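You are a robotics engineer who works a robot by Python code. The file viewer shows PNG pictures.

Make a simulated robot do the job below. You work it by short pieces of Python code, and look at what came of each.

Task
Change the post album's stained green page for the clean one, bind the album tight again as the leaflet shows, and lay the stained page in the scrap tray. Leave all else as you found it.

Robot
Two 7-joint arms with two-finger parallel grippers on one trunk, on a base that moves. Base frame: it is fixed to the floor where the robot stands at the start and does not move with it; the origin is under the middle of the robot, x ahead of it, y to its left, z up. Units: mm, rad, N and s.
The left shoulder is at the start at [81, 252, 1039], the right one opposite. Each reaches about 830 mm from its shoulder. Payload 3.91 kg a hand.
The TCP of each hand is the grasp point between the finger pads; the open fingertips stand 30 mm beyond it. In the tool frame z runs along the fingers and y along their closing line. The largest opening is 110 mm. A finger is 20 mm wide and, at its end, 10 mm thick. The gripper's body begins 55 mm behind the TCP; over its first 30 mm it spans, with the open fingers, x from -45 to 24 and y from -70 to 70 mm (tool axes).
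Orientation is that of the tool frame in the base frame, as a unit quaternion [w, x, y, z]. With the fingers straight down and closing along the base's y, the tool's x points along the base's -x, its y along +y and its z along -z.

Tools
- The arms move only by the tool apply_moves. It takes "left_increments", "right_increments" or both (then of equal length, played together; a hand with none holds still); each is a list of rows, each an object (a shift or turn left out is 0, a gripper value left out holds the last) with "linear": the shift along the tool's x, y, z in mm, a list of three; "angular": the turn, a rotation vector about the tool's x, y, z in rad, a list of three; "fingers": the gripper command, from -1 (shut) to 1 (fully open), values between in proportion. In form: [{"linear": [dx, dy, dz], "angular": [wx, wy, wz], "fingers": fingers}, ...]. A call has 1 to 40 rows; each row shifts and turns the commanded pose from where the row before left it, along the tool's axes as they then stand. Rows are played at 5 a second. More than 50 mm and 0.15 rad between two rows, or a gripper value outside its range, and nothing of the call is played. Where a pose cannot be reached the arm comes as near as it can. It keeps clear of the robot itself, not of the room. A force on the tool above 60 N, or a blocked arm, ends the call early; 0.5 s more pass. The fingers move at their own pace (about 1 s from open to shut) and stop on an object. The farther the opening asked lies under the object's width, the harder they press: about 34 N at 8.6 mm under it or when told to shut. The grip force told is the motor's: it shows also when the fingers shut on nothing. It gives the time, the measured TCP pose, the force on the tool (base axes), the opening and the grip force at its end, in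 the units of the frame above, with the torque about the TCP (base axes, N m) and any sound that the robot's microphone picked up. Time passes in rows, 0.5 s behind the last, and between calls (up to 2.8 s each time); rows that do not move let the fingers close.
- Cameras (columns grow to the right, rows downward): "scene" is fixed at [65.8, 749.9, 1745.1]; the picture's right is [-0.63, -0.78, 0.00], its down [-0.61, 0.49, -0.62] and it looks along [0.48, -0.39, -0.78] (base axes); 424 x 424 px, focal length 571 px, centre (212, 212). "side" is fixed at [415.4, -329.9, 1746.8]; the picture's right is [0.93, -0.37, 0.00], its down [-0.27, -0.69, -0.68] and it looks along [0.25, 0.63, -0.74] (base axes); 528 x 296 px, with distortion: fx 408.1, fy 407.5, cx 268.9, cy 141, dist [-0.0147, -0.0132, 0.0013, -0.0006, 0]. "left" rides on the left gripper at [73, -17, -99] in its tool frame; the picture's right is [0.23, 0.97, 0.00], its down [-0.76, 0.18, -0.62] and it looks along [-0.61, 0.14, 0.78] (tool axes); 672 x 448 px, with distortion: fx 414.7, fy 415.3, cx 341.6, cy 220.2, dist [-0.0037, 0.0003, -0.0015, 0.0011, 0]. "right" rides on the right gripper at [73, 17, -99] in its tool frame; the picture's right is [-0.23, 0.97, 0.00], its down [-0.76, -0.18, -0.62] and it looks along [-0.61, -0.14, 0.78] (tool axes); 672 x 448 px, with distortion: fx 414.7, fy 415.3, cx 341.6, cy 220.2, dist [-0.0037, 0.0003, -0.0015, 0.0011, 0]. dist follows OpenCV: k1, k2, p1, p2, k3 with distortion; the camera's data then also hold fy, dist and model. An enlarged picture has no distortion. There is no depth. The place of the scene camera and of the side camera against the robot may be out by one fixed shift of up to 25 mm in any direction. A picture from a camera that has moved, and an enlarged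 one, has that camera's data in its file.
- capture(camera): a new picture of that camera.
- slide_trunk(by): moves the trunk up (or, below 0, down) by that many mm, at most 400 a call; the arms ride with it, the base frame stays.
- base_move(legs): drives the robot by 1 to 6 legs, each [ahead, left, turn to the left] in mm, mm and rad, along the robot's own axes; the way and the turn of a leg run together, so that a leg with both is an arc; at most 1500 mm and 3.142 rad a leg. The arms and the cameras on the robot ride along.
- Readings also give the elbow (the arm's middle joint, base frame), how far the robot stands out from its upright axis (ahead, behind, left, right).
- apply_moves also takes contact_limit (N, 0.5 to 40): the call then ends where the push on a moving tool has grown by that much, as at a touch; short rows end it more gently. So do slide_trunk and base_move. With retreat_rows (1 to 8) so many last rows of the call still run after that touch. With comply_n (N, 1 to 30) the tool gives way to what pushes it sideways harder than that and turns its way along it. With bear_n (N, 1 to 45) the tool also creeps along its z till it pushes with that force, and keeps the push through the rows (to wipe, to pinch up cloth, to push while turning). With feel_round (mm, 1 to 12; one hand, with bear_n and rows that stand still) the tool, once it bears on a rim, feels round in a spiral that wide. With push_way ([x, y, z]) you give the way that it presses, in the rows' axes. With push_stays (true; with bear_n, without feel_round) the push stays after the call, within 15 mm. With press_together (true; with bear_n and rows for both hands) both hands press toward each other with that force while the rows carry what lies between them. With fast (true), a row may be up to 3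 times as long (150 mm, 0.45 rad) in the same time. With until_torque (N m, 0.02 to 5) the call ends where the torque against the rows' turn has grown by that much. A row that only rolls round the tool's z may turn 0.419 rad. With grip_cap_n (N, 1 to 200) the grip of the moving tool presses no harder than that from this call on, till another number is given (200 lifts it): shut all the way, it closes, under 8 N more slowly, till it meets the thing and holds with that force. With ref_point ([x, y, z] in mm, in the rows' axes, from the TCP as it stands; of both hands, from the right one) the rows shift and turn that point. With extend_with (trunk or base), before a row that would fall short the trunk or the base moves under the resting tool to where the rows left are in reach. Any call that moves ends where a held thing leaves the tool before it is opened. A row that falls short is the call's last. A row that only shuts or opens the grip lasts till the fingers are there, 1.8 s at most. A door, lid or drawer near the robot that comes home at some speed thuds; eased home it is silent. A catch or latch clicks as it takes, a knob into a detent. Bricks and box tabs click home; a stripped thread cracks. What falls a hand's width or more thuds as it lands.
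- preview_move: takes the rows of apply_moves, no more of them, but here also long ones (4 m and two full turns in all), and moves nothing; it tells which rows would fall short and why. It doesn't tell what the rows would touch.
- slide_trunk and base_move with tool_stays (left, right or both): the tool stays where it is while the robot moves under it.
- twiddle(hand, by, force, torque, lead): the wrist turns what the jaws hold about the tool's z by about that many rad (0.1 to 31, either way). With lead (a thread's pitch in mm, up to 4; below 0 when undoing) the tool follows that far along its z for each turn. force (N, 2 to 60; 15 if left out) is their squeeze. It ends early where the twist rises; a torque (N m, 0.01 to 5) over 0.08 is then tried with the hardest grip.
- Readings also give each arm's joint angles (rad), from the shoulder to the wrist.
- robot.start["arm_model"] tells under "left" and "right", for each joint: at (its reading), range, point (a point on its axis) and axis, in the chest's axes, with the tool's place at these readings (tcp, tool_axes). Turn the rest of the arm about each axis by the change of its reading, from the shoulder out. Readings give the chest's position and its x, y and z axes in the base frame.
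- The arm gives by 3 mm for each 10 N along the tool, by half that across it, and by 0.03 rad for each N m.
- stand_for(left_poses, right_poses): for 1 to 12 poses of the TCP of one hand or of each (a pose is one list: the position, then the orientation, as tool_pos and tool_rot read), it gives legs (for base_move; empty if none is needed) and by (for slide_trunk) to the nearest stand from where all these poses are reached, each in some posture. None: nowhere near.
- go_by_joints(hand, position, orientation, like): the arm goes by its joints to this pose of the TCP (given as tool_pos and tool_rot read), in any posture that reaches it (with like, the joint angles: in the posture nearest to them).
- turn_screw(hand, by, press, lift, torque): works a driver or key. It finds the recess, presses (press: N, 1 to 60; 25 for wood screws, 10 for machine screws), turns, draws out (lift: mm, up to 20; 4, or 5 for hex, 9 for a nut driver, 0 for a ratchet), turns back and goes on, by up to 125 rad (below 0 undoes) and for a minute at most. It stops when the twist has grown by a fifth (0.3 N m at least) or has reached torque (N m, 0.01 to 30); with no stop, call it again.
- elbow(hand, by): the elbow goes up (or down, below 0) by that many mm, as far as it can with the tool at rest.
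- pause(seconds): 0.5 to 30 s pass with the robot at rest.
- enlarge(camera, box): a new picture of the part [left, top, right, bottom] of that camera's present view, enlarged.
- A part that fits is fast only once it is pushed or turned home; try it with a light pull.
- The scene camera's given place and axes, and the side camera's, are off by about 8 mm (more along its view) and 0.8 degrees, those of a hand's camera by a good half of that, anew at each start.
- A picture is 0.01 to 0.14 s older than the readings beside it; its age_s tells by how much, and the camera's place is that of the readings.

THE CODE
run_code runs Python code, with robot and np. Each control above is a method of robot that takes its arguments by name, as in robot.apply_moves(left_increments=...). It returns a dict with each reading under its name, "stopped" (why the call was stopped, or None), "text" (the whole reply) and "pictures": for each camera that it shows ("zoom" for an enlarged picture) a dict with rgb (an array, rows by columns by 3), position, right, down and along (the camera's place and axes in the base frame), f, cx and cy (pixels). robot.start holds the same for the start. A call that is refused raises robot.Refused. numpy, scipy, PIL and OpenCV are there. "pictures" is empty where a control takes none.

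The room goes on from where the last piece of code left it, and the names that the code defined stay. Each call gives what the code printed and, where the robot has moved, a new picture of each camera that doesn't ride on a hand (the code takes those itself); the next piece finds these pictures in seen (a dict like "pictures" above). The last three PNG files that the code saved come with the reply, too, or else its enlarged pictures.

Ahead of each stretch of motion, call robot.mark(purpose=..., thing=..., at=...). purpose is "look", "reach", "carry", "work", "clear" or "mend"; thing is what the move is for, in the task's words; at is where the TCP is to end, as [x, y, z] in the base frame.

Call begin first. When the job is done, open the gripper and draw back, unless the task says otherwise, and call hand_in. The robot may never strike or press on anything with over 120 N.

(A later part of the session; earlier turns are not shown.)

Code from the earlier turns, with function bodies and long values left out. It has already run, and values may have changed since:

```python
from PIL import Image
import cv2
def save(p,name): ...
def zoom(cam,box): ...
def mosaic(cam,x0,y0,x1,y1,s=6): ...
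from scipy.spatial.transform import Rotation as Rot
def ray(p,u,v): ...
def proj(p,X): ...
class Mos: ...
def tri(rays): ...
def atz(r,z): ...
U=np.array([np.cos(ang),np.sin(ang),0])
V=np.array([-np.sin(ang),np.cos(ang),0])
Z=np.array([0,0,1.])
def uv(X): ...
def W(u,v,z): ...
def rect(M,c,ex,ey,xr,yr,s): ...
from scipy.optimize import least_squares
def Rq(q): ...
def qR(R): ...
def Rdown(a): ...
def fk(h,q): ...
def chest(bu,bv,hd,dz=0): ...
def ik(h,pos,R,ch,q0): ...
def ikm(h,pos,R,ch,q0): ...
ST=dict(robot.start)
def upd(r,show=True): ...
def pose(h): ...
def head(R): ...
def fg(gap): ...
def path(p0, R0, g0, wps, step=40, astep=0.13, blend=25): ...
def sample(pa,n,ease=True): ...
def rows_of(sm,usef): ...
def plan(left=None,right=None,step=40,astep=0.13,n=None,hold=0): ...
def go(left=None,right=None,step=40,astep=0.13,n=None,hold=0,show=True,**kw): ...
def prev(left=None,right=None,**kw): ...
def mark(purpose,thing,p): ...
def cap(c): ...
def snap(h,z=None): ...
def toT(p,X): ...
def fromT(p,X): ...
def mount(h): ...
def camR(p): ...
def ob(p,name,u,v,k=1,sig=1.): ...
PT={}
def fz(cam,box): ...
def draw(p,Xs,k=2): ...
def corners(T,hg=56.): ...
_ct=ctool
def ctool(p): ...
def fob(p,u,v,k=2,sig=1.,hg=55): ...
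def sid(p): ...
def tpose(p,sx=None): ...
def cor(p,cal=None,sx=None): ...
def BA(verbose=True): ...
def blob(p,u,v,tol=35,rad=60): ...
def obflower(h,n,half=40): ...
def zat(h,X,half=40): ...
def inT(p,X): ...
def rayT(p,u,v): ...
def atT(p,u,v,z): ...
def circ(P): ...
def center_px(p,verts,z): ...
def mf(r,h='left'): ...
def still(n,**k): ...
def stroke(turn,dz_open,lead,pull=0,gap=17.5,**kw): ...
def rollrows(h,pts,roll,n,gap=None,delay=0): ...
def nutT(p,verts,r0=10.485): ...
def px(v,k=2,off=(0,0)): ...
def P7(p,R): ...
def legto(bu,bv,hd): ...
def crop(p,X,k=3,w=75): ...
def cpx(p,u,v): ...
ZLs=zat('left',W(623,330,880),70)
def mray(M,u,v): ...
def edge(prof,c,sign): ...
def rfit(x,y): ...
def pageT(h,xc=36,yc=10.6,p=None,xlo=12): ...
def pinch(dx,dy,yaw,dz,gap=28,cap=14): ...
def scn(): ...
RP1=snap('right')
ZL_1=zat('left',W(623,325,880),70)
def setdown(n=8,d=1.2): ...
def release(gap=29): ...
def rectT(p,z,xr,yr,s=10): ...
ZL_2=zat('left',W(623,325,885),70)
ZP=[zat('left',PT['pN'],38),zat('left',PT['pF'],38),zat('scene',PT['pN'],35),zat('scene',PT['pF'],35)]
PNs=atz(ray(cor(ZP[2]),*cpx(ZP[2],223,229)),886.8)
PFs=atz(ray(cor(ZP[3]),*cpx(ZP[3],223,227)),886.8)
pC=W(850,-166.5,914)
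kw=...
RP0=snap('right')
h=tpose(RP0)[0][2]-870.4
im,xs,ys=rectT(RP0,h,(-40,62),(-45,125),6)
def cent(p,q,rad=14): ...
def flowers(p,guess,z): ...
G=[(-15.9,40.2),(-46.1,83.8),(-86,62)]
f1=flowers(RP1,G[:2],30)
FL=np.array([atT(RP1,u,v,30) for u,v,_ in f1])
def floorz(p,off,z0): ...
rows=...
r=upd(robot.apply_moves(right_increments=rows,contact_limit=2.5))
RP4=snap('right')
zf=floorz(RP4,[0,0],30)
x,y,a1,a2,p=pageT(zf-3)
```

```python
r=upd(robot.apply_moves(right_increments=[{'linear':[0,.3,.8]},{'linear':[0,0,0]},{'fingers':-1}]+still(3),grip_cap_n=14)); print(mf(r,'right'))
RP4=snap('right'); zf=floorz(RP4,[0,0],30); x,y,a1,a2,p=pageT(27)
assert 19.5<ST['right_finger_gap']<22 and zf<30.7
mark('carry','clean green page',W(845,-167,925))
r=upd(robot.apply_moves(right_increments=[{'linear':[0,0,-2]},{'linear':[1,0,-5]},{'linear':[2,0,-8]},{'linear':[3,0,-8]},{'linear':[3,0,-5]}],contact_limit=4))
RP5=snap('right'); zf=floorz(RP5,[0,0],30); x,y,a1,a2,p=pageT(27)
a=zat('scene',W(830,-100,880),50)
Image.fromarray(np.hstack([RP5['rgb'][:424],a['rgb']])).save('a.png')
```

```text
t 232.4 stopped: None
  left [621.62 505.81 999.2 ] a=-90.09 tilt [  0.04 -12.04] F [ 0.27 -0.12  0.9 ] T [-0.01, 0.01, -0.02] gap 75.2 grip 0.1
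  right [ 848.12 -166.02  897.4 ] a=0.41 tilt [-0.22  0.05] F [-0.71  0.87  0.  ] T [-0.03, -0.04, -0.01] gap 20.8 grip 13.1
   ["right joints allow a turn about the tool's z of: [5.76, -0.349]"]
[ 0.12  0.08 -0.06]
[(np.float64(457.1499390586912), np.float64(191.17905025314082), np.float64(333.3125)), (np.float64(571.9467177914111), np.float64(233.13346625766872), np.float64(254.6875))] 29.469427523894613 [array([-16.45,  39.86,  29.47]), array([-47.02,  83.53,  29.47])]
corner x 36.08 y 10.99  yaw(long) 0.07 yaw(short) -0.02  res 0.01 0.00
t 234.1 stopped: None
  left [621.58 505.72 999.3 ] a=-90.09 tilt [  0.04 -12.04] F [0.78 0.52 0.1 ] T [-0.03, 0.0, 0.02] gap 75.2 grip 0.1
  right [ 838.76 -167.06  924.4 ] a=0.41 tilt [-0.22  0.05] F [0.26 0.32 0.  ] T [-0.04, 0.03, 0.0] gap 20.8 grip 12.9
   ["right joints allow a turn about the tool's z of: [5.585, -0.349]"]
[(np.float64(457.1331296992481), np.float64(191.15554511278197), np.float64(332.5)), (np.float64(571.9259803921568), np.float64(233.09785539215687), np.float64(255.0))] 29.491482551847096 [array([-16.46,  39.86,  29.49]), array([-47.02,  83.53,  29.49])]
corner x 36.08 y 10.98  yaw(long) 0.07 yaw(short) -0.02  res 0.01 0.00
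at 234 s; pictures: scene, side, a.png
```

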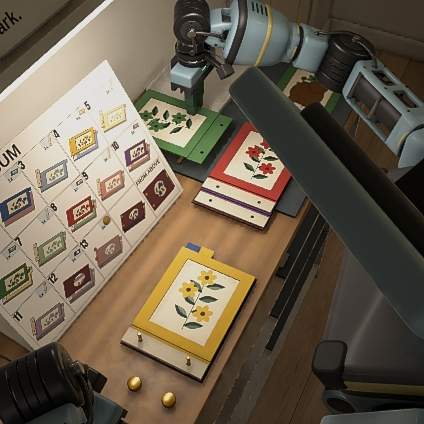

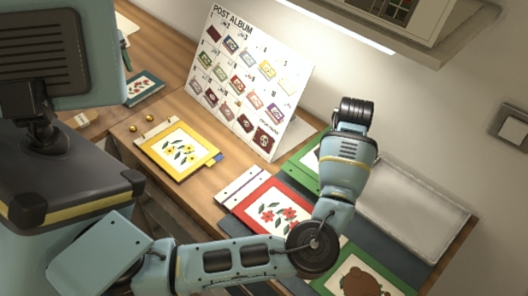

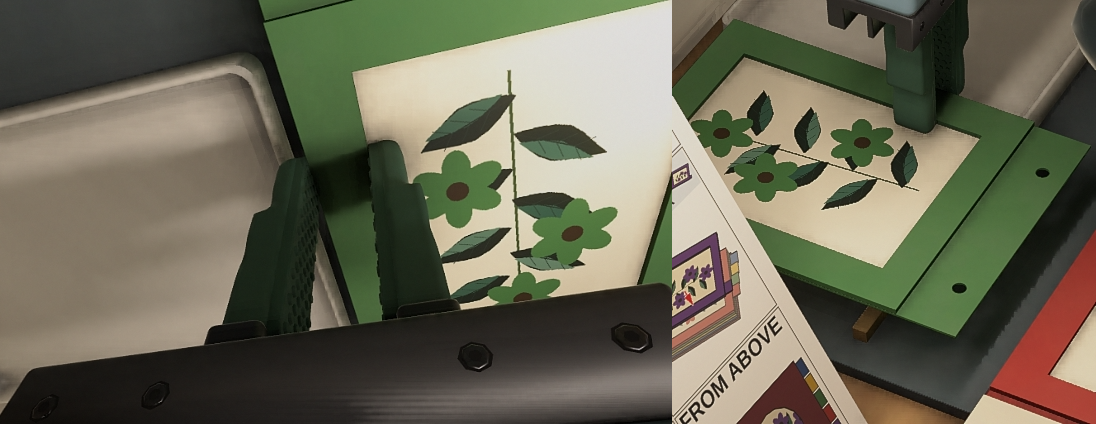

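```python
pH=W(561,266.3,922)
mark('carry','clean green page',pH)
kw=dict(right=[(W(760,-170,935),Rdown(-15),None),(W(640,-140,937),Rdown(-55),None),(W(590,-30,937),Rdown(-85),None),(W(563,235,935),Rdown(-89.4),None),(W(561,266,929),None,None),(pH,None,None)],step=32,astep=.12,hold=2)
r=robot.preview_move(**plan(**kw))['text']; print(r); assert r.startswith('every')
r=go(**kw)
RP6=snap('right'); zf=floorz(RP6,[0,0],30); x,y,a1,a2,p=pageT(27); print(uv(tpose(RP6)[0]))
def look(zh):
    S=[zat('scene',X+[0,0,zh-886.8],35) for X in(PNs,PFs)]; Lz=zat('left',W(623,338,882),55)
    ims=[crop(p,X+[0,0,zh-886.8],6,37) for p,X in zip(S,(PNs,PFs))]
    for im,p,X in zip(ims,S,(PNs,PFs)):
        for zz,col in((zh,(255,0,0)),):
            q=(proj(cor(p),np.r_[X[:2],zz])[0]-p['off']+.5)*6-.5; cv2.drawMarker(im,(int(round(q[0])),int(round(q[1]))),col,0,14,1)
    top=cv2.copyMakeBorder(np.hstack(ims),0,0,0,1344-888,0)
    Image.fromarray(np.vstack([top,cv2.resize(Lz['rgb'],None,fx=2,fy=2,interpolation=cv2.INTER_CUBIC)])).save('a.png'); return S,Lz
S,Lz=look(tpose(RP6)[0][2]-30)
```

```text
every row is in reach
t 239.4 stopped: None
  left [621.58 505.72 999.3 ] a=-90.09 tilt [  0.04 -12.04] F [-0.22 -0.01 -0.6 ] T [-0.01, -0.02, 0.01] gap 75.2 grip 0.1
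  right [561.66 265.6  922.6 ] a=-89.65 tilt [0.1  0.06] F [0.28 0.86 0.1 ] T [0.02, 0.04, -0.02] gap 20.8 grip 13.3
   ["right joints allow a turn about the tool's z of: [2.967, -3.316]"]
[(np.float64(457.14326994780015), np.float64(191.0875745712155), np.float64(335.25)), (np.float64(571.9329082255309), np.float64(232.9697034415426), np.float64(256.0625))] 29.5664512544973 [array([-16.48,  39.87,  29.57]), array([-47.03,  83.56,  29.57])]
corner x 36.09 y 10.92  yaw(long) -0.08 yaw(short) -0.07  res 0.01 0.00
[561.89 266.26 923.24]
at 239 s; pictures: scene, side, a.png
```

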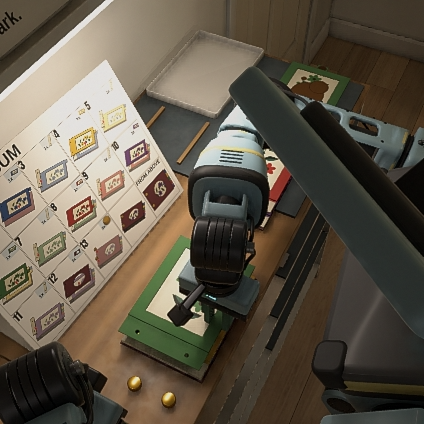

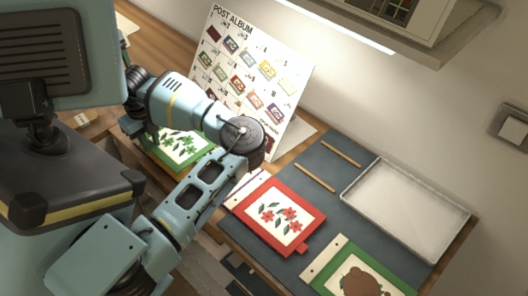

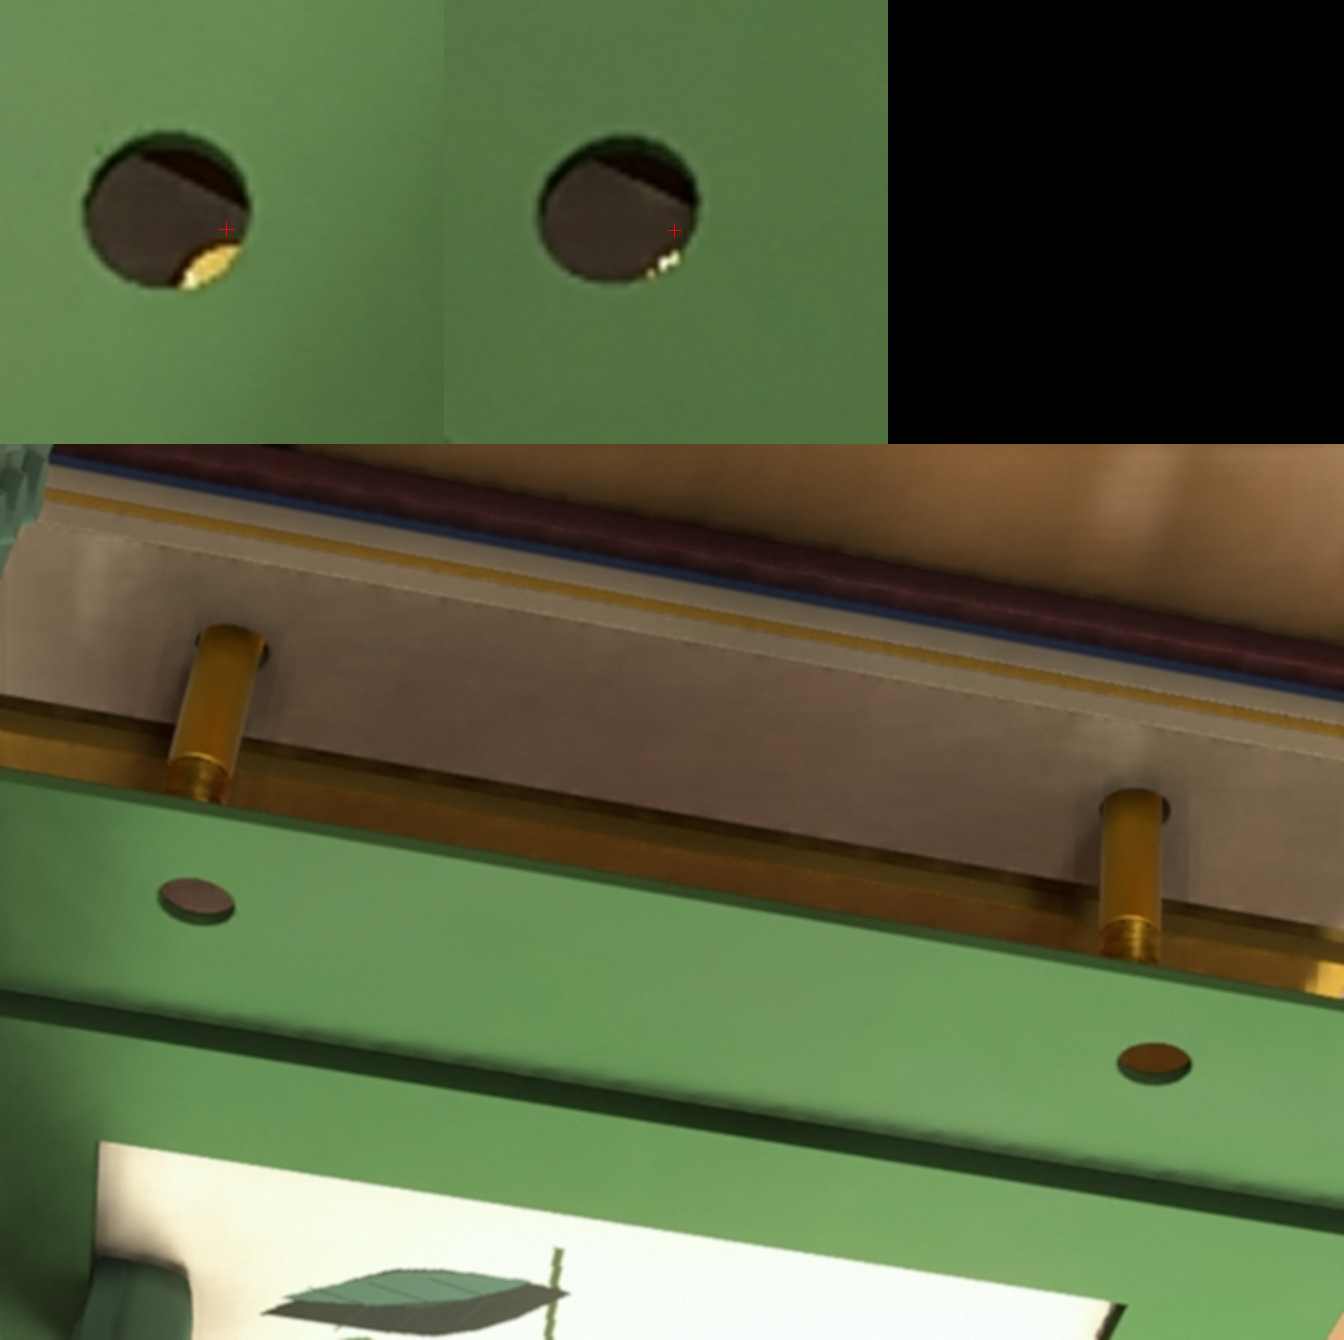

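```python
ZPL=ZP[:2]; tipL=[cpx(ZP[0],225,237),cpx(ZP[1],227,241)]
base=cor(ZPL[0]); R0_=camR(base); P0_=base['position']
def lc(p,x): 
    q=dict(p); q['position']=P0_+x[:3]; q['right'],q['down'],q['along']=(R0_@Rot.from_rotvec(x[3:]).as_matrix()).T; return q
s=least_squares(lambda x:np.r_[np.concatenate([(proj(lc(p,x),X)[0]-t)/.3 for p,X,t in zip(ZPL,(PNs,PFs),tipL)]),x[:3]/.7,x[3:]/.002],np.zeros(6)); LX=s.x; print(LX,s.fun)
def lrect(p,z=852,s=5):
    us=np.arange(560,690,1/s); vs=np.arange(352,372,1/s)
    G=us[None,:,None]*U+vs[:,None,None]*V+z*Z
    q=proj(lc(p,LX),G.reshape(-1,3)).reshape(len(vs),len(us),2).astype(np.float32)
    return cv2.remap(p['rgb'],q[...,0],q[...,1],cv2.INTER_CUBIC,borderMode=cv2.BORDER_REPLICATE)
def ell(p,u,v,rad,thr=None):
    # outer outline of a dark hole in an even surround
    im=cv2.GaussianBlur(p['rgb'].astype(np.float32),(0,0),.5); pts=[]
    for it in range(2):
        pts=[]
        for a in np.linspace(0,2*np.pi,72,endpoint=False):
            rr=np.arange(rad*1.5,rad*.35,-.1); xs=(u+rr*np.cos(a)).astype(np.float32); ys=(v+rr*np.sin(a)).astype(np.float32)
            pr=cv2.remap(im,xs[None],ys[None],cv2.INTER_LINEAR)[0]; d=np.linalg.norm(pr-pr[:8].mean(0),axis=1)
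            i0=np.argmax(d>(thr or 25))
            if d[i0]<=(thr or 25): continue
            pk=d[i0:i0+20].max(); i=np.argmax(d>pk/2); pts.append((xs[i],ys[i]))
        pts=np.array(pts,np.float32); e=cv2.fitEllipse(pts)
        for k in range(2):
            c,ax,an=e; an=np.deg2rad(an); d=(pts-c)@np.array([[np.cos(an),-np.sin(an)],[np.sin(an),np.cos(an)]]); rho=np.abs(np.hypot(d[:,0]/ax[0]*2,d[:,1]/ax[1]*2)-1)
            e=cv2.fitEllipse(pts[rho<=max(np.percentile(rho,75),.01)])
        u,v=e[0]
    return u,v,e[1]
def holes(S,Lz,gs,gl,thr=None):
    out=[]
    for p,a,b in zip(S,gs,gl):
        ea=ell(p,*a,13.5,thr); eb=ell(Lz,*b,17,thr)
        X,e=tri([ray(cor(p),*ea[:2]),ray(lc(Lz,LX),*eb[:2])]); X=atz(ray(cor(p),*ea[:2]),X[2]); out.append(X)
        print('hole',uv(X),e,np.round(ea[2],1),np.round(eb[2],1))
    return out
H=holes(S,Lz,[cpx(S[0],167,210),cpx(S[1],175,209)],px([(197,457),(1154,619)]))
print('hole-post',uv(H[0]-PNs),uv(H[1]-PFs),np.linalg.norm(H[0]-H[1]))
# check the left camera with the post feet
for X in(PNs,PFs): print((proj(lc(Lz,LX),np.array([np.r_[X[:2],z] for z in(862.3,877)]))+.5)*2-.5+[0,444])
Image.fromarray(np.vstack([lrect(q) for q in(ZLs,ZL_1,ZL_2,Lz)])).save('b.png')
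```

```text
[ 0.14  0.21 -0.29  0.    0.   -0.  ] [ 0.02  0.09  0.   -0.11  0.2   0.3  -0.41  0.41  0.32 -0.43]
hole [580.83 340.26 893.49] [0.11, 0.11] [26.2 27.8] [22.9 40.1]
hole [670.71 340.87 893.37] [0.09, 0.09] [24.1 27.3] [21.5 38. ]
hole-post [2.63 0.51 6.69] [2.66 0.36 6.57] 89.87971846304706
[[231.74 644.66]
 [202.95 761.58]]
[[1132.48  806.02]
 [1130.24  923.19]]
at 239 s; pictures: b.png
```

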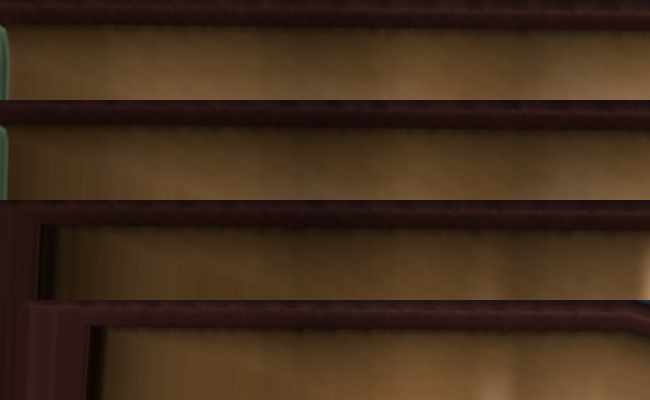

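```python
def corr(H,dz,n=2,hold=2,**kw):
    p,R=pose('right'); m=(H[0]+H[1])/2; t=(PNs+PFs)/2; a=H[1]-H[0]; b=PFs-PNs
    yaw=np.arctan2(b[1],b[0])-np.arctan2(a[1],a[0])
    if abs(yaw)<.002: yaw=0
    Rz=Rot.from_euler('z',yaw).as_matrix(); d=(t-m)-(Rz-np.eye(3))@(m-p); d[2]=-dz
    print('shift',uv(d),'yaw',np.rad2deg(yaw))
    l=R.T@d; rows=[{'linear':(l/n).tolist(),'angular':[0,0,float(-yaw/n)]}]*n+still(hold)
    return upd(robot.apply_moves(right_increments=rows,**kw),False)
def measure(zh,thr=None,off=(0,0,0)):
    S,Lz=look(zh); Xs=[np.r_[X[:2],zh]+off for X in(PNs,PFs)]
    H=holes(S,Lz,[proj(cor(p),X)[0] for p,X in zip(S,Xs)],[proj(lc(Lz,LX),X)[0] for X in Xs],thr)
    print('hole-post',uv(H[0]-PNs),uv(H[1]-PFs),np.linalg.norm(H[0]-H[1])); return H,S,Lz
mark('carry','clean green page',W(559.2,265.8,919.5))
corr(H,3.7)
H,S,Lz=measure(889.7)
```

```text
shift [-2.64 -0.43 -3.7 ] yaw 0.0
hole [577.79 340.27 889.21] [0.04, 0.04] [25.9 27.7] [22.9 39.7]
hole [667.7  340.87 888.96] [0.04, 0.04] [24.2 27.3] [22.6 37.4]
hole-post [-0.42  0.52  2.41] [-0.35  0.36  2.16] 89.91531841351376
at 240 s; pictures: scene, side, a.png
```

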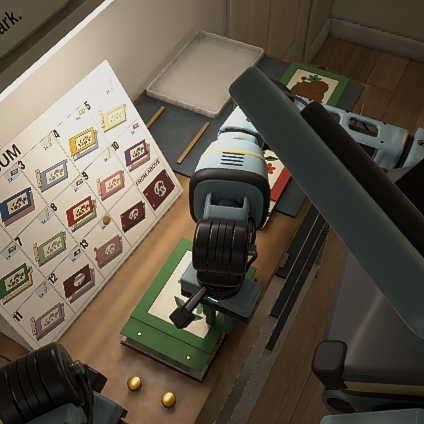

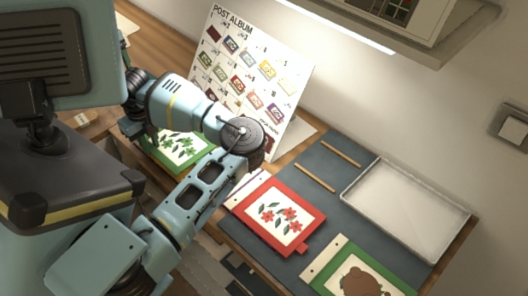

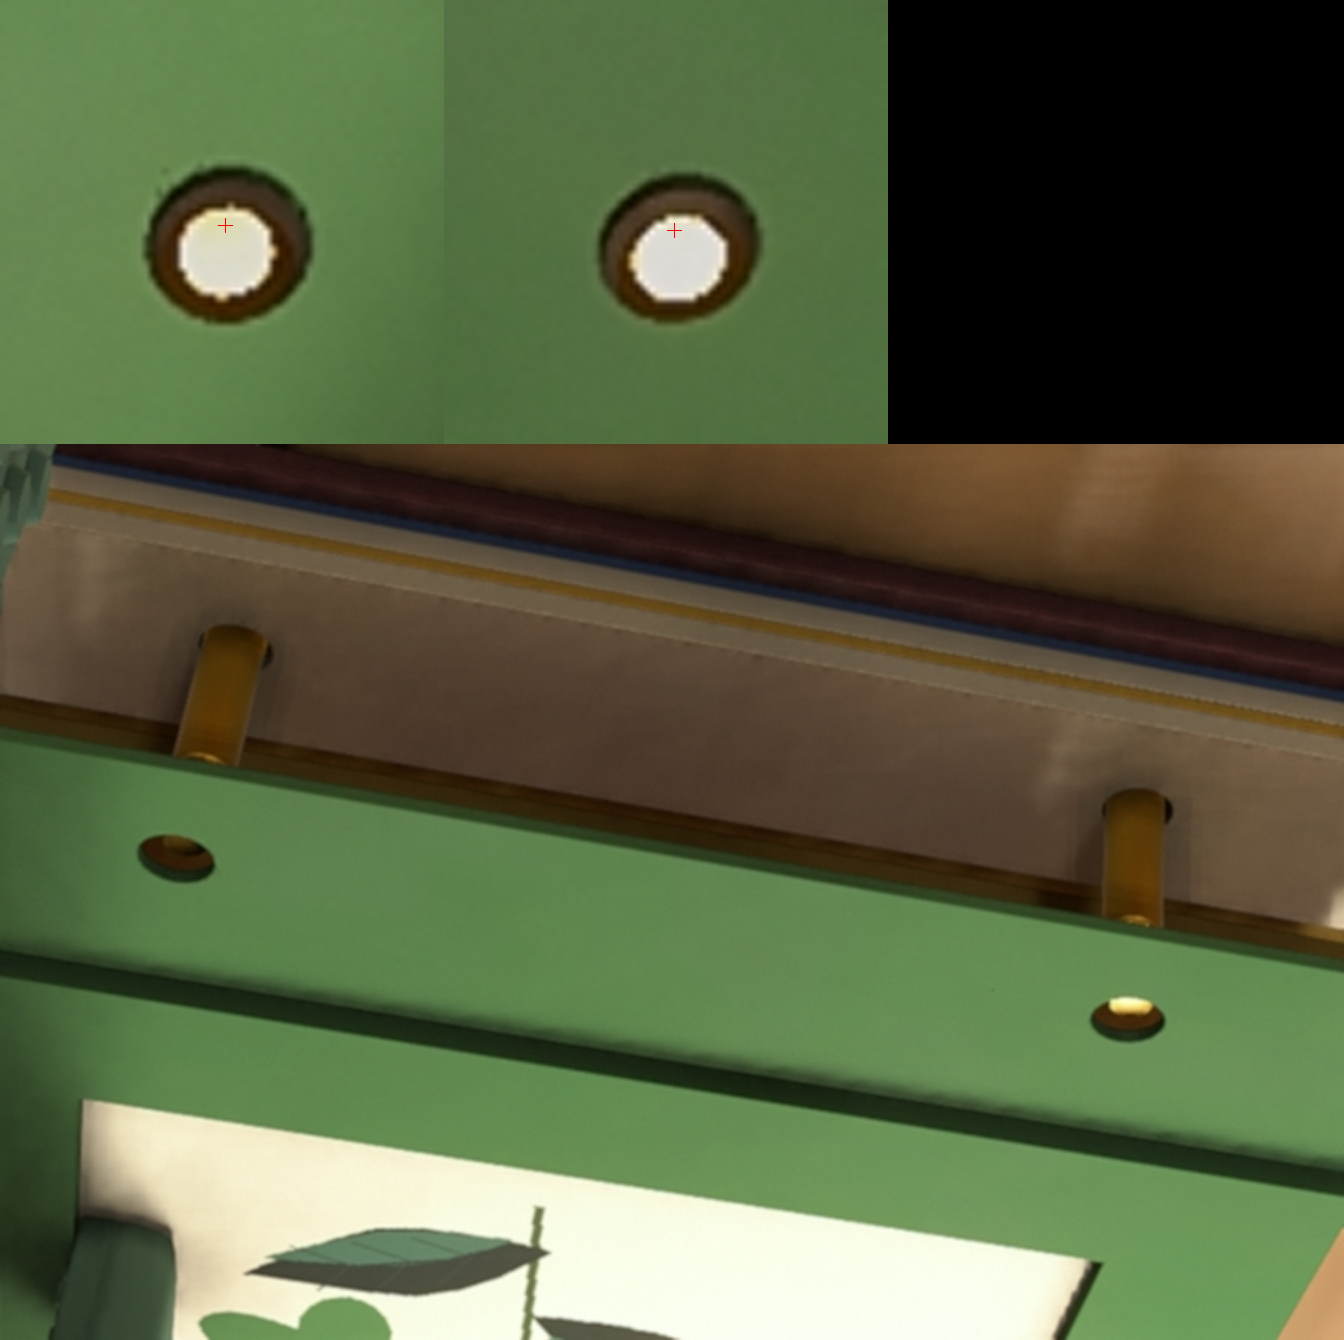

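```python
def thread(H,first=7.0):
    p,R=pose('right'); d=(PNs+PFs)/2-(H[0]+H[1])/2; d[2]=0; print('shift',uv(d))
    rows=[{'linear':(R.T@(d-[0,0,.6])).tolist()}]+[{'linear':(R.T@np.array([0,0,-(first-.6)/4])).tolist()}]*4
    return upd(robot.apply_moves(right_increments=rows,contact_limit=3),False)
mark('carry','clean green page',W(559.6,265.4,894))
r=thread(H); print(r['stopped'],uv(r['right_contact_force']))
S,Lz=look(882); x,y,a1,a2,p=pageT(27)
```

```text
shift [ 0.38 -0.44  0.  ]
None [ 0.11  0.5  -1.2 ]
corner x 36.08 y 10.92  yaw(long) -0.09 yaw(short) -0.08  res 0.01 0.00
at 242 s; pictures: scene, side, a.png
```

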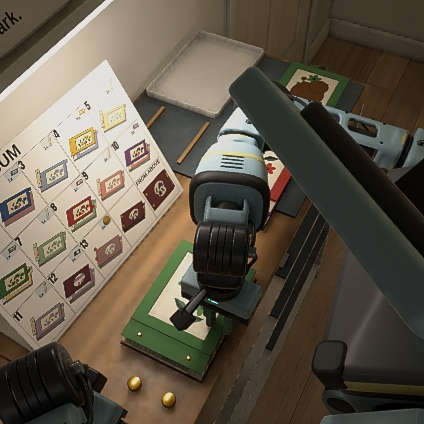

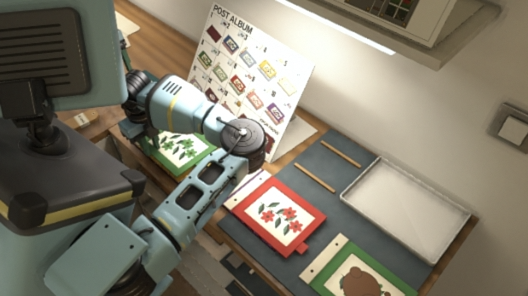

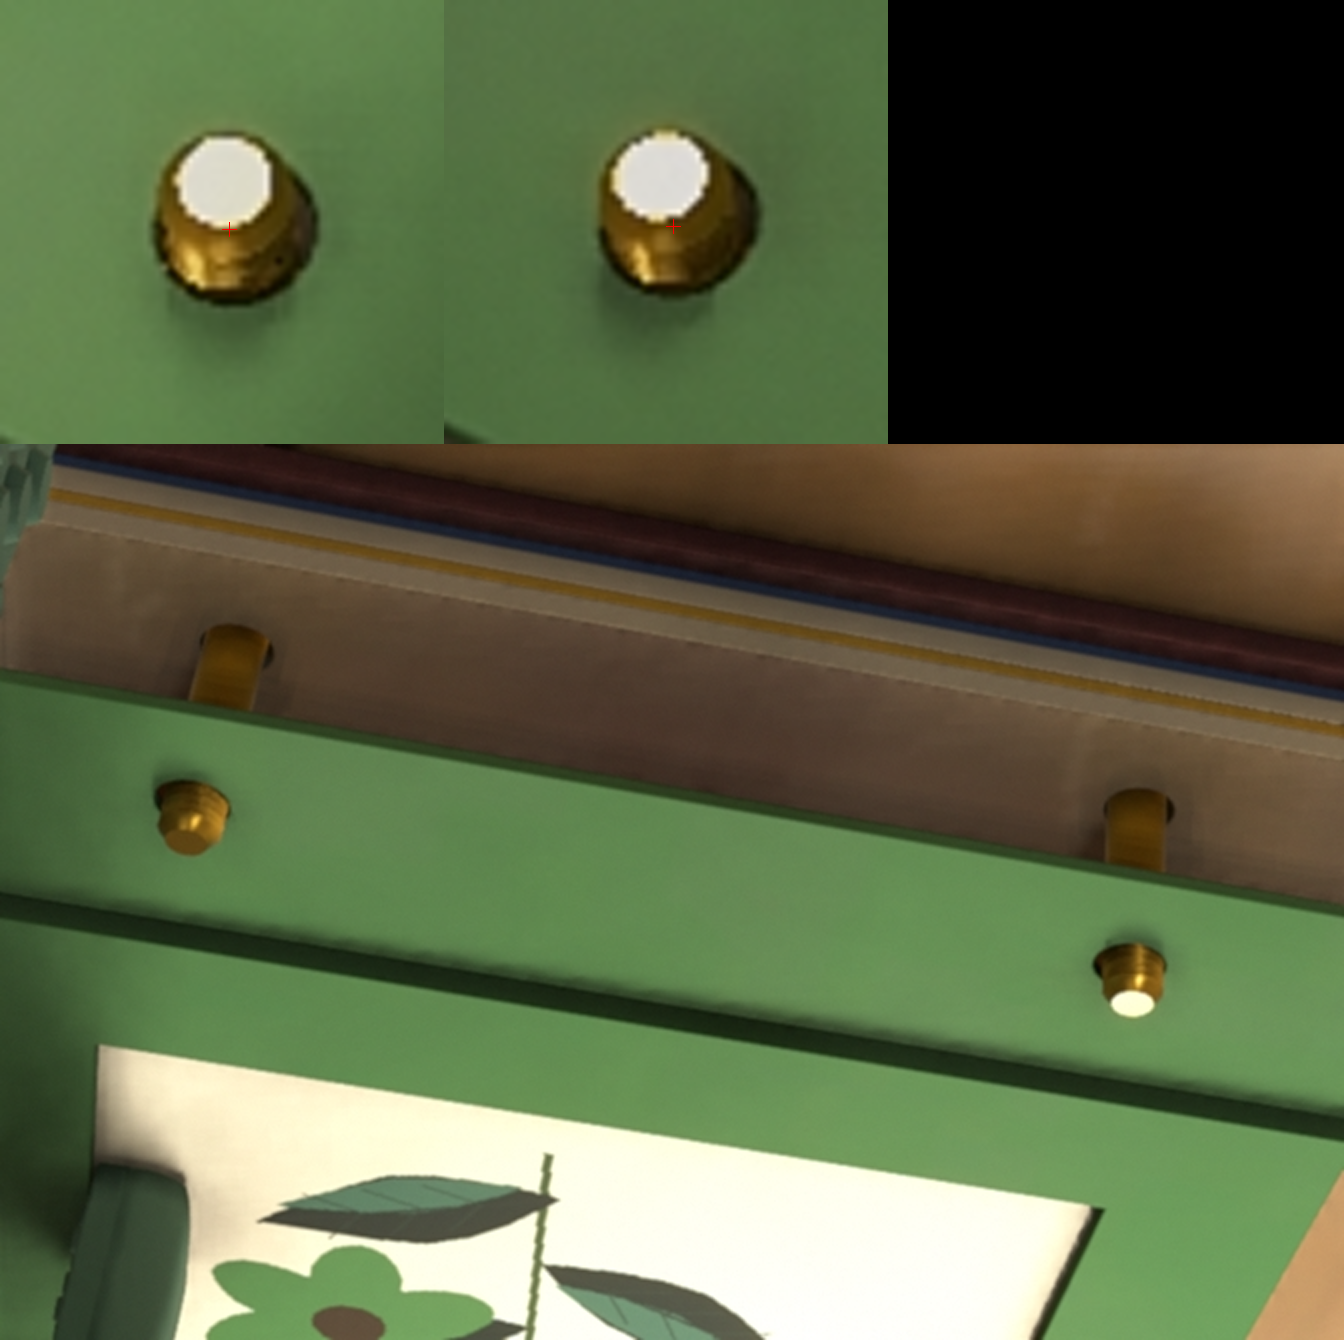

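```python
def seat(dist):
    n=int((dist-3)//3.5); rows=[{'linear':[0,0,(dist-3)/n]}]*n+[{'linear':[0,0,1]}]*6
    p,R=pose('right'); dn=R.T@np.array([0,0,-1.]); rows=[{'linear':(dn*r['linear'][2]).tolist()} for r in rows]
    r=upd(robot.apply_moves(right_increments=rows,contact_limit=2.5),False); print(r['stopped'],uv(r['right_tool_pos']),uv(r['right_contact_force']),r['right_ft_torque']); return r
r=seat(18.3)
assert uv(r['right_tool_pos'])[2]<896.5
x,y,a1,a2,p=pageT(27)
mark('clear','clean green page',W(559.6,265.4,909))
release()
pS=W(651.5,-267,906)
mark('reach','spacer on the stained page',pS)
kw=dict(right=[(W(567,235,926),Rdown(-85),26),(W(625,-60,930),Rdown(-35),15),(W(650,-250,925),Rdown(0),4),(pS,Rdown(0.3),2)],step=38,astep=.135,hold=2)
r=robot.preview_move(**plan(**kw))['text']; print(r); assert r.startswith('every')
r=go(**kw); print(r['right_joint angles'])
RS0=snap('right'); h=tpose(RS0)[0][2]-862.2; print(h)
im,xs,ys=rectT(RS0,h,(-80,62),(-70,70),7)
SPc=Mos('scene',115,235,2,2)
Image.fromarray(RS0['rgb']).save('a.png'); Image.fromarray(im[::-1]).save('b.png'); SPc.save('c.png')
```

```text
stopped in row 9 (right hand): the force on the tool changed by as much as was asked; the commanded pose now lies on the row's line, as far along as the tool got [560.75 267.22 893.9 ] [ 0.06 -0.36  0.2 ] [0.07, 0.02, -0.02]
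corner x 36.08 y 10.92  yaw(long) -0.07 yaw(short) -0.08  res 0.01 0.00
every row is in reach
t 249.4 stopped: None
  left [621.62 505.81 999.2 ] a=-90.09 tilt [  0.04 -12.04] F [ 0.29 -0.57 -0.1 ] T [0.02, 0.01, 0.0] gap 75.2 grip 0.0
  right [ 652.93 -267.6   905.2 ] a=0.52 tilt [ 0.11 -0.02] F [ 0.7   0.34 -0.1 ] T [-0.02, -0.02, 0.05] gap 0.0 grip 5.6
   ["right joints allow a turn about the tool's z of: [5.585, -0.349]"]
[1.967, 1.571, -1.218, 1.974, -1.506, 1.723, -2.613]
43.31778550302465
at 249 s; pictures: scene, side, a.png, b.png, c.png
```

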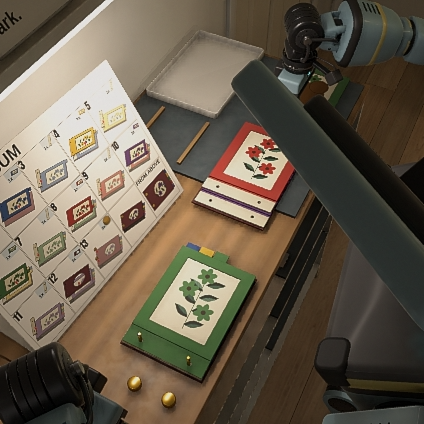

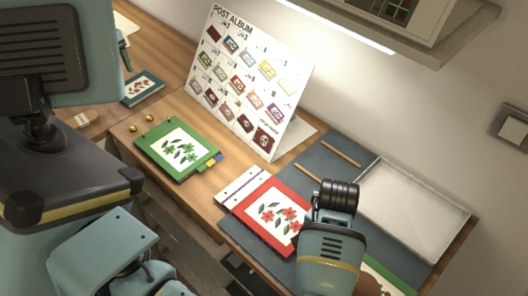

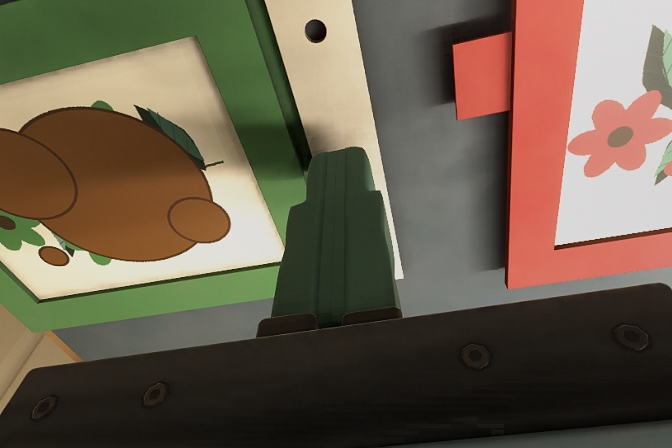

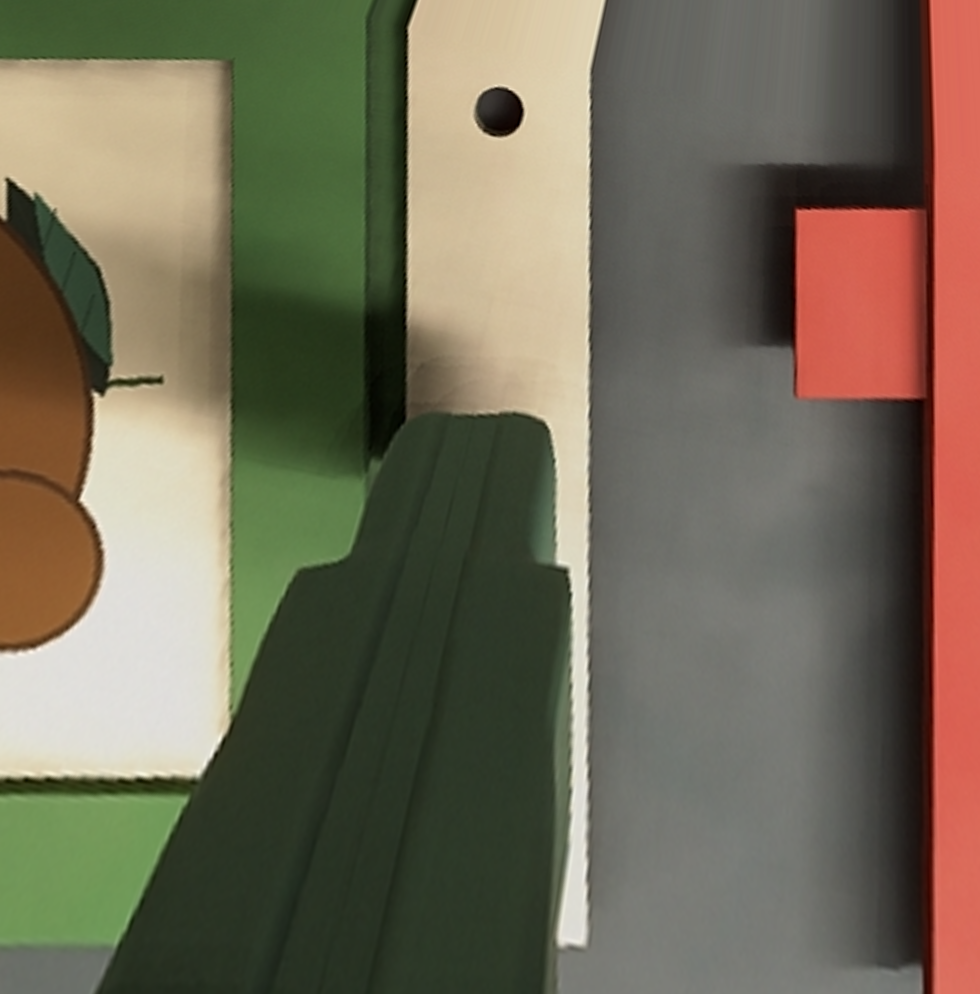

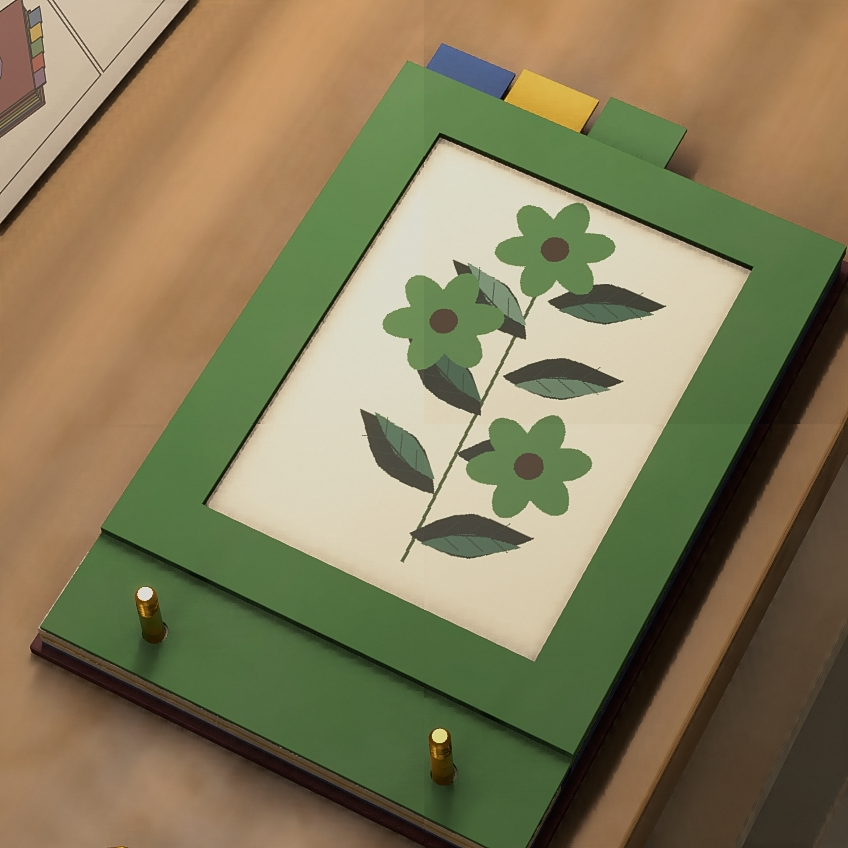

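```python
mark('work','slide the spacer out for a grip',W(652.5,-258,892))
rows=[{'linear':[.3,.3,4.5]},{'linear':[.2,.2,4.5]}]+[{'linear':[0,0,1.2]}]*6
r=upd(robot.apply_moves(right_increments=rows,contact_limit=2.5),False); print(r['stopped'],uv(r['right_tool_pos']))
assert r['stopped']
r=upd(robot.apply_moves(right_increments=[{'linear':[0,0,.9]}]+[{'linear':[0,2.3,0]}]*4+still(2)))
RS1=snap('right'); im,xs,ys=rectT(RS1,30,(-80,62),(-70,70),7); Image.fromarray(im[::-1]).save('b.png')
```

```text
stopped in row 8 (right hand): the force on the tool changed by as much as was asked; the commanded pose now lies on the row's line, as far along as the tool got [ 651.97 -267.28  892.8 ]
t 253.0 stopped: None
  left [621.49 505.76 999.3 ] a=-90.09 tilt [  0.04 -12.04] F [-0.23  0.21 -0.8 ] T [-0.04, -0.02, -0.01] gap 75.2 grip 0.1
  right [ 652.47 -257.19  893.1 ] a=0.52 tilt [ 0.2  -0.16] F [ 0.41 -1.28  3.2 ] T [-0.04, 0.01, -0.02] gap 0.0 grip 6.3
   ["right joints allow a turn about the tool's z of: [5.585, -0.349]"]
at 253 s; pictures: scene, side, b.png
```

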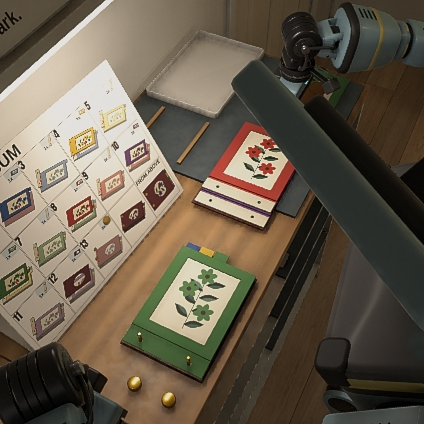

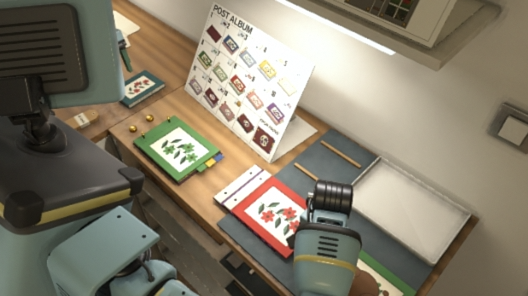

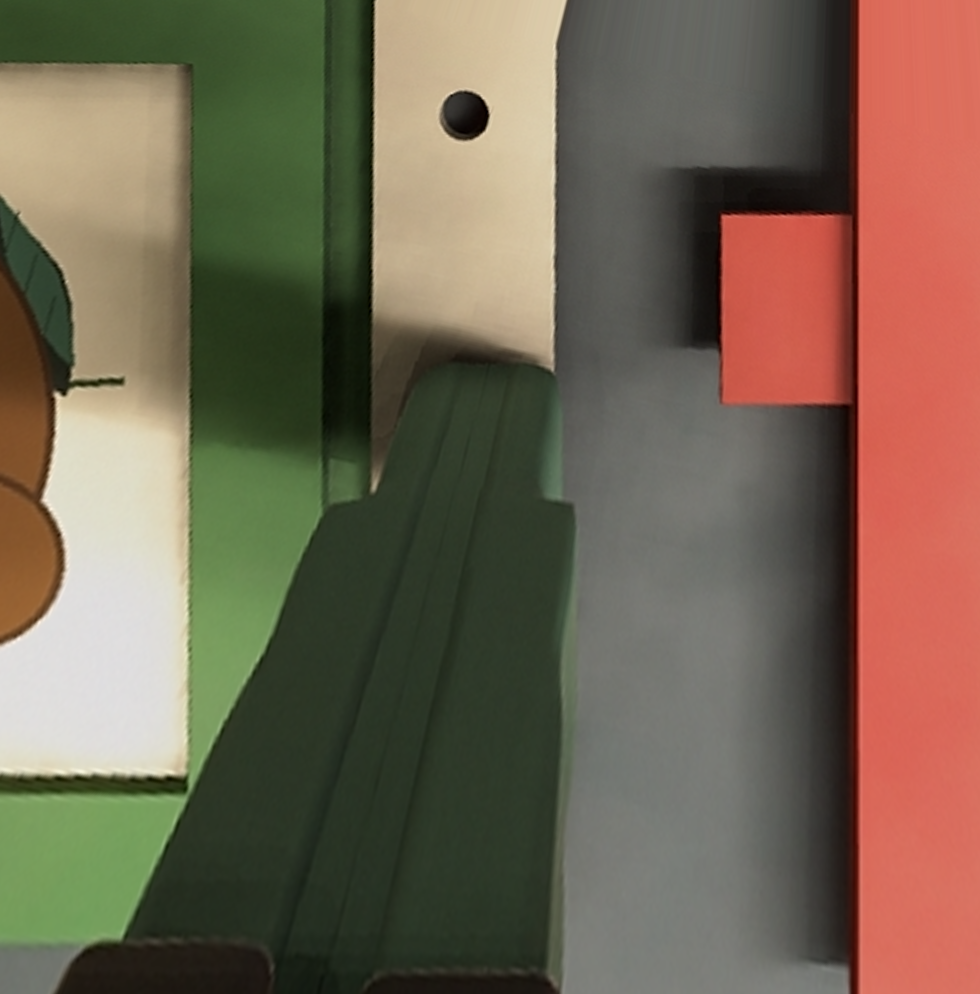

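```python
def yedge(p,z,xr,yc,sign,w=4,ch=(.3,.3,.4)):
    im,xs,ys=rectT(p,z,xr,(yc-w,yc+w)); g=im.astype(float)@ch
    e=[(xs[i],edge(g[i-2:i+3].mean(0),ys,sign)[0]) for i in range(3,len(xs)-3,5)]
    k,s=rfit(*zip(*e)); return k
kw_=yedge(RS1,30,(15,50),-42.7,-1); ko=yedge(RS1,30,(15,50),9.3,-1); ki=yedge(RS1,30,(15,50),-16.9,1,2.5); print(kw_,ko,ki)
DREF=np.polyval(ko,30)-np.polyval(kw_,30); print(DREF)
yc=(np.polyval(ko,73)+np.polyval(ki,73))/2; print(yc)
mark('mend','spacer on the stained page',W(565,-261,891.3))
rows=[{'linear':[0,0,-3.5]},{'linear':[20,yc*.3,-2]},{'linear':[36,yc*.4,0]},{'linear':[28,yc*.3,0]},{'linear':[4,0,3]},{'linear':[0,0,2]},{'linear':[0,0,1.3]}]+still(2)
r=upd(robot.apply_moves(right_increments=rows))
RS2=snap('right'); im,xs,ys=rectT(RS2,28.4,(-70,40),(-70,70),7); Image.fromarray(im[::-1]).save('b.png')
```

```text
[  0.   -42.93] [0.01 9.  ] [  0.01 -17.03]
52.06994696436882
-3.496336295275695
t 254.9 stopped: None
  left [621.62 505.81 999.3 ] a=-90.09 tilt [  0.04 -12.04] F [ 0.81 -0.15  0.8 ] T [0.0, 0.02, 0.05] gap 75.2 grip 0.1
  right [ 563.64 -261.95  890.1 ] a=0.52 tilt [ 0.11 -0.02] F [-0.33 -0.73  0.2 ] T [0.01, 0.01, 0.0] gap 0.0 grip 5.9
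   ["right joints allow a turn about the tool's z of: [5.585, -0.349]"]
at 255 s; pictures: scene, side, b.png
```

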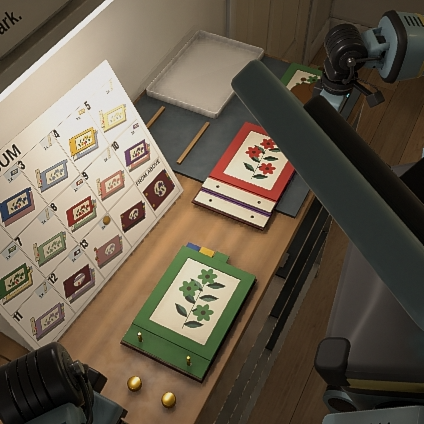

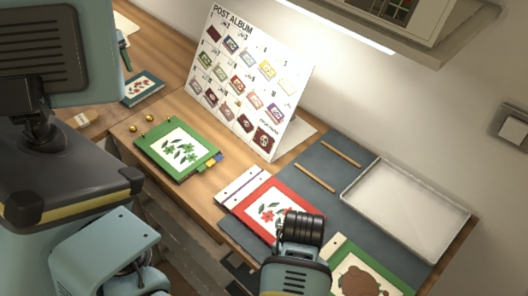

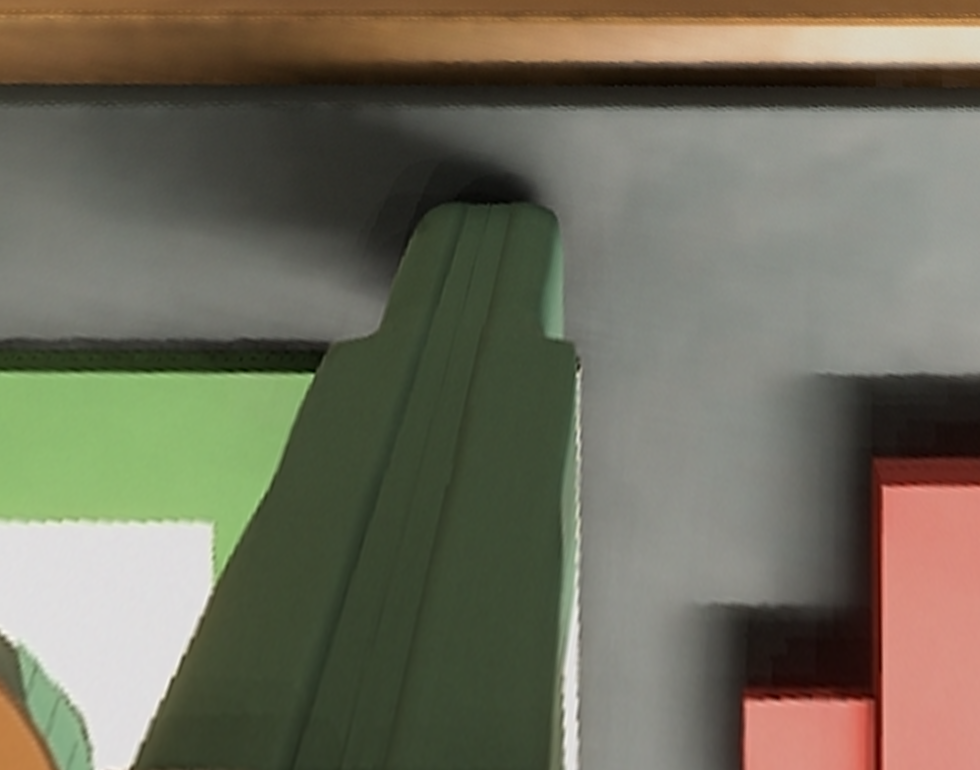

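```python
ZS2=snap('right',[180,170,450,350])
for p in(RS2,ZS2):
    kw2=yedge(p,28.4,(-41.5,-36),-39.5,-1,2); ko2=yedge(p,28.4,(-68,-50),13,-1,1.5,(.4,.3,0))
    D=np.polyval(ko2,-58)+.006*19-np.polyval(kw2,-39); print(kw2,ko2,D,'top z_tool',(28.4+96)*DREF/D-96)
print(uv(tpose(RS1)[0]),uv(tpose(RS2)[0]),uv(_ct(RS1)[0]),uv(_ct(RS2)[0]))
Image.fromarray(ZS2['rgb']).save('a.png')
```

```text
[  0.03 -38.39] [ 0.   12.67] 52.3168683734443 top z_tool 27.812865787957193
[  0.   -39.45] [ 0.01 12.87] 52.261566746286924 top z_tool 27.943880860167553
[ 652.27 -257.31  893.61] [ 563.73 -262.08  890.71] [ 651.79 -257.59  894.81] [ 563.94 -262.37  892.13]
at 255 s; pictures: a.png
```

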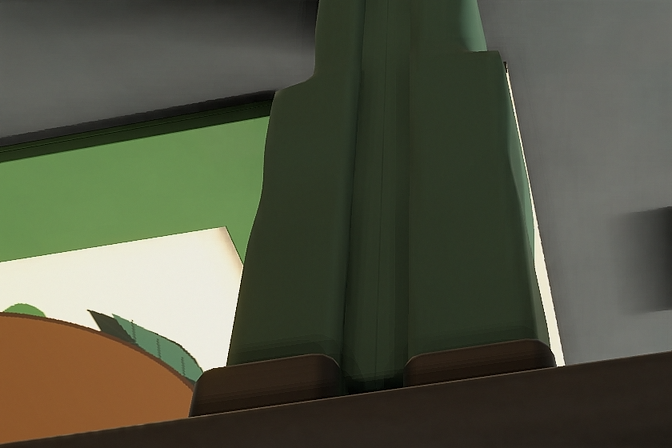

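```python
mark('work','push the spacer out for a grip',W(590,-262,891))
r=upd(robot.apply_moves(right_increments=[{'linear':[-2.5,0,-.4]},{'linear':[-3.5,0,0]}]+[{'linear':[-4.5,0,0]}]*4+[{'linear':[-2.5,0,0]}],contact_limit=4))
mark('reach','spacer from the stained page',W(736,-261,900))
rows=[{'linear':[1,0,-5]},{'linear':[-12,0,-9]},{'linear':[-40,0,-2],'fingers':fg(38)},{'linear':[-46,0,0]},{'linear':[-36,0,1]},{'linear':[-12,0,4]}]+still(2)
r=upd(robot.apply_moves(right_increments=rows))
RS3=snap('right'); h=39; im,xs,ys=rectT(RS3,h,(-40,62),(-70,70),7); Image.fromarray(im[::-1]).save('b.png')
```

```text
t 256.7 stopped: None
  left [621.62 505.81 999.3 ] a=-90.09 tilt [  0.04 -12.04] F [-0.48 -1.32  0.4 ] T [0.02, -0.01, -0.01] gap 75.2 grip 0.1
  right [ 590.77 -261.15  891.6 ] a=0.52 tilt [ 0.11 -0.02] F [-0.01  0.22 -0.3 ] T [-0.01, 0.01, -0.01] gap 0.0 grip 6.1
   ["right joints allow a turn about the tool's z of: [5.585, -0.349]"]
t 258.3 stopped: None
  left [621.58 505.72 999.4 ] a=-90.09 tilt [  0.04 -12.04] F [-0.26 -0.32 -0.5 ] T [0.01, -0.03, -0.01] gap 75.2 grip 0.0
  right [ 734.96 -260.64  900.9 ] a=0.52 tilt [0. 0.] F [ 0.52 -0.78 -0.4 ] T [0.02, 0.0, 0.0] gap 38.1 grip 0.1
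   ["right joints allow a turn about the tool's z of: [5.585, -0.175]"]
at 258 s; pictures: scene, side, b.png
```

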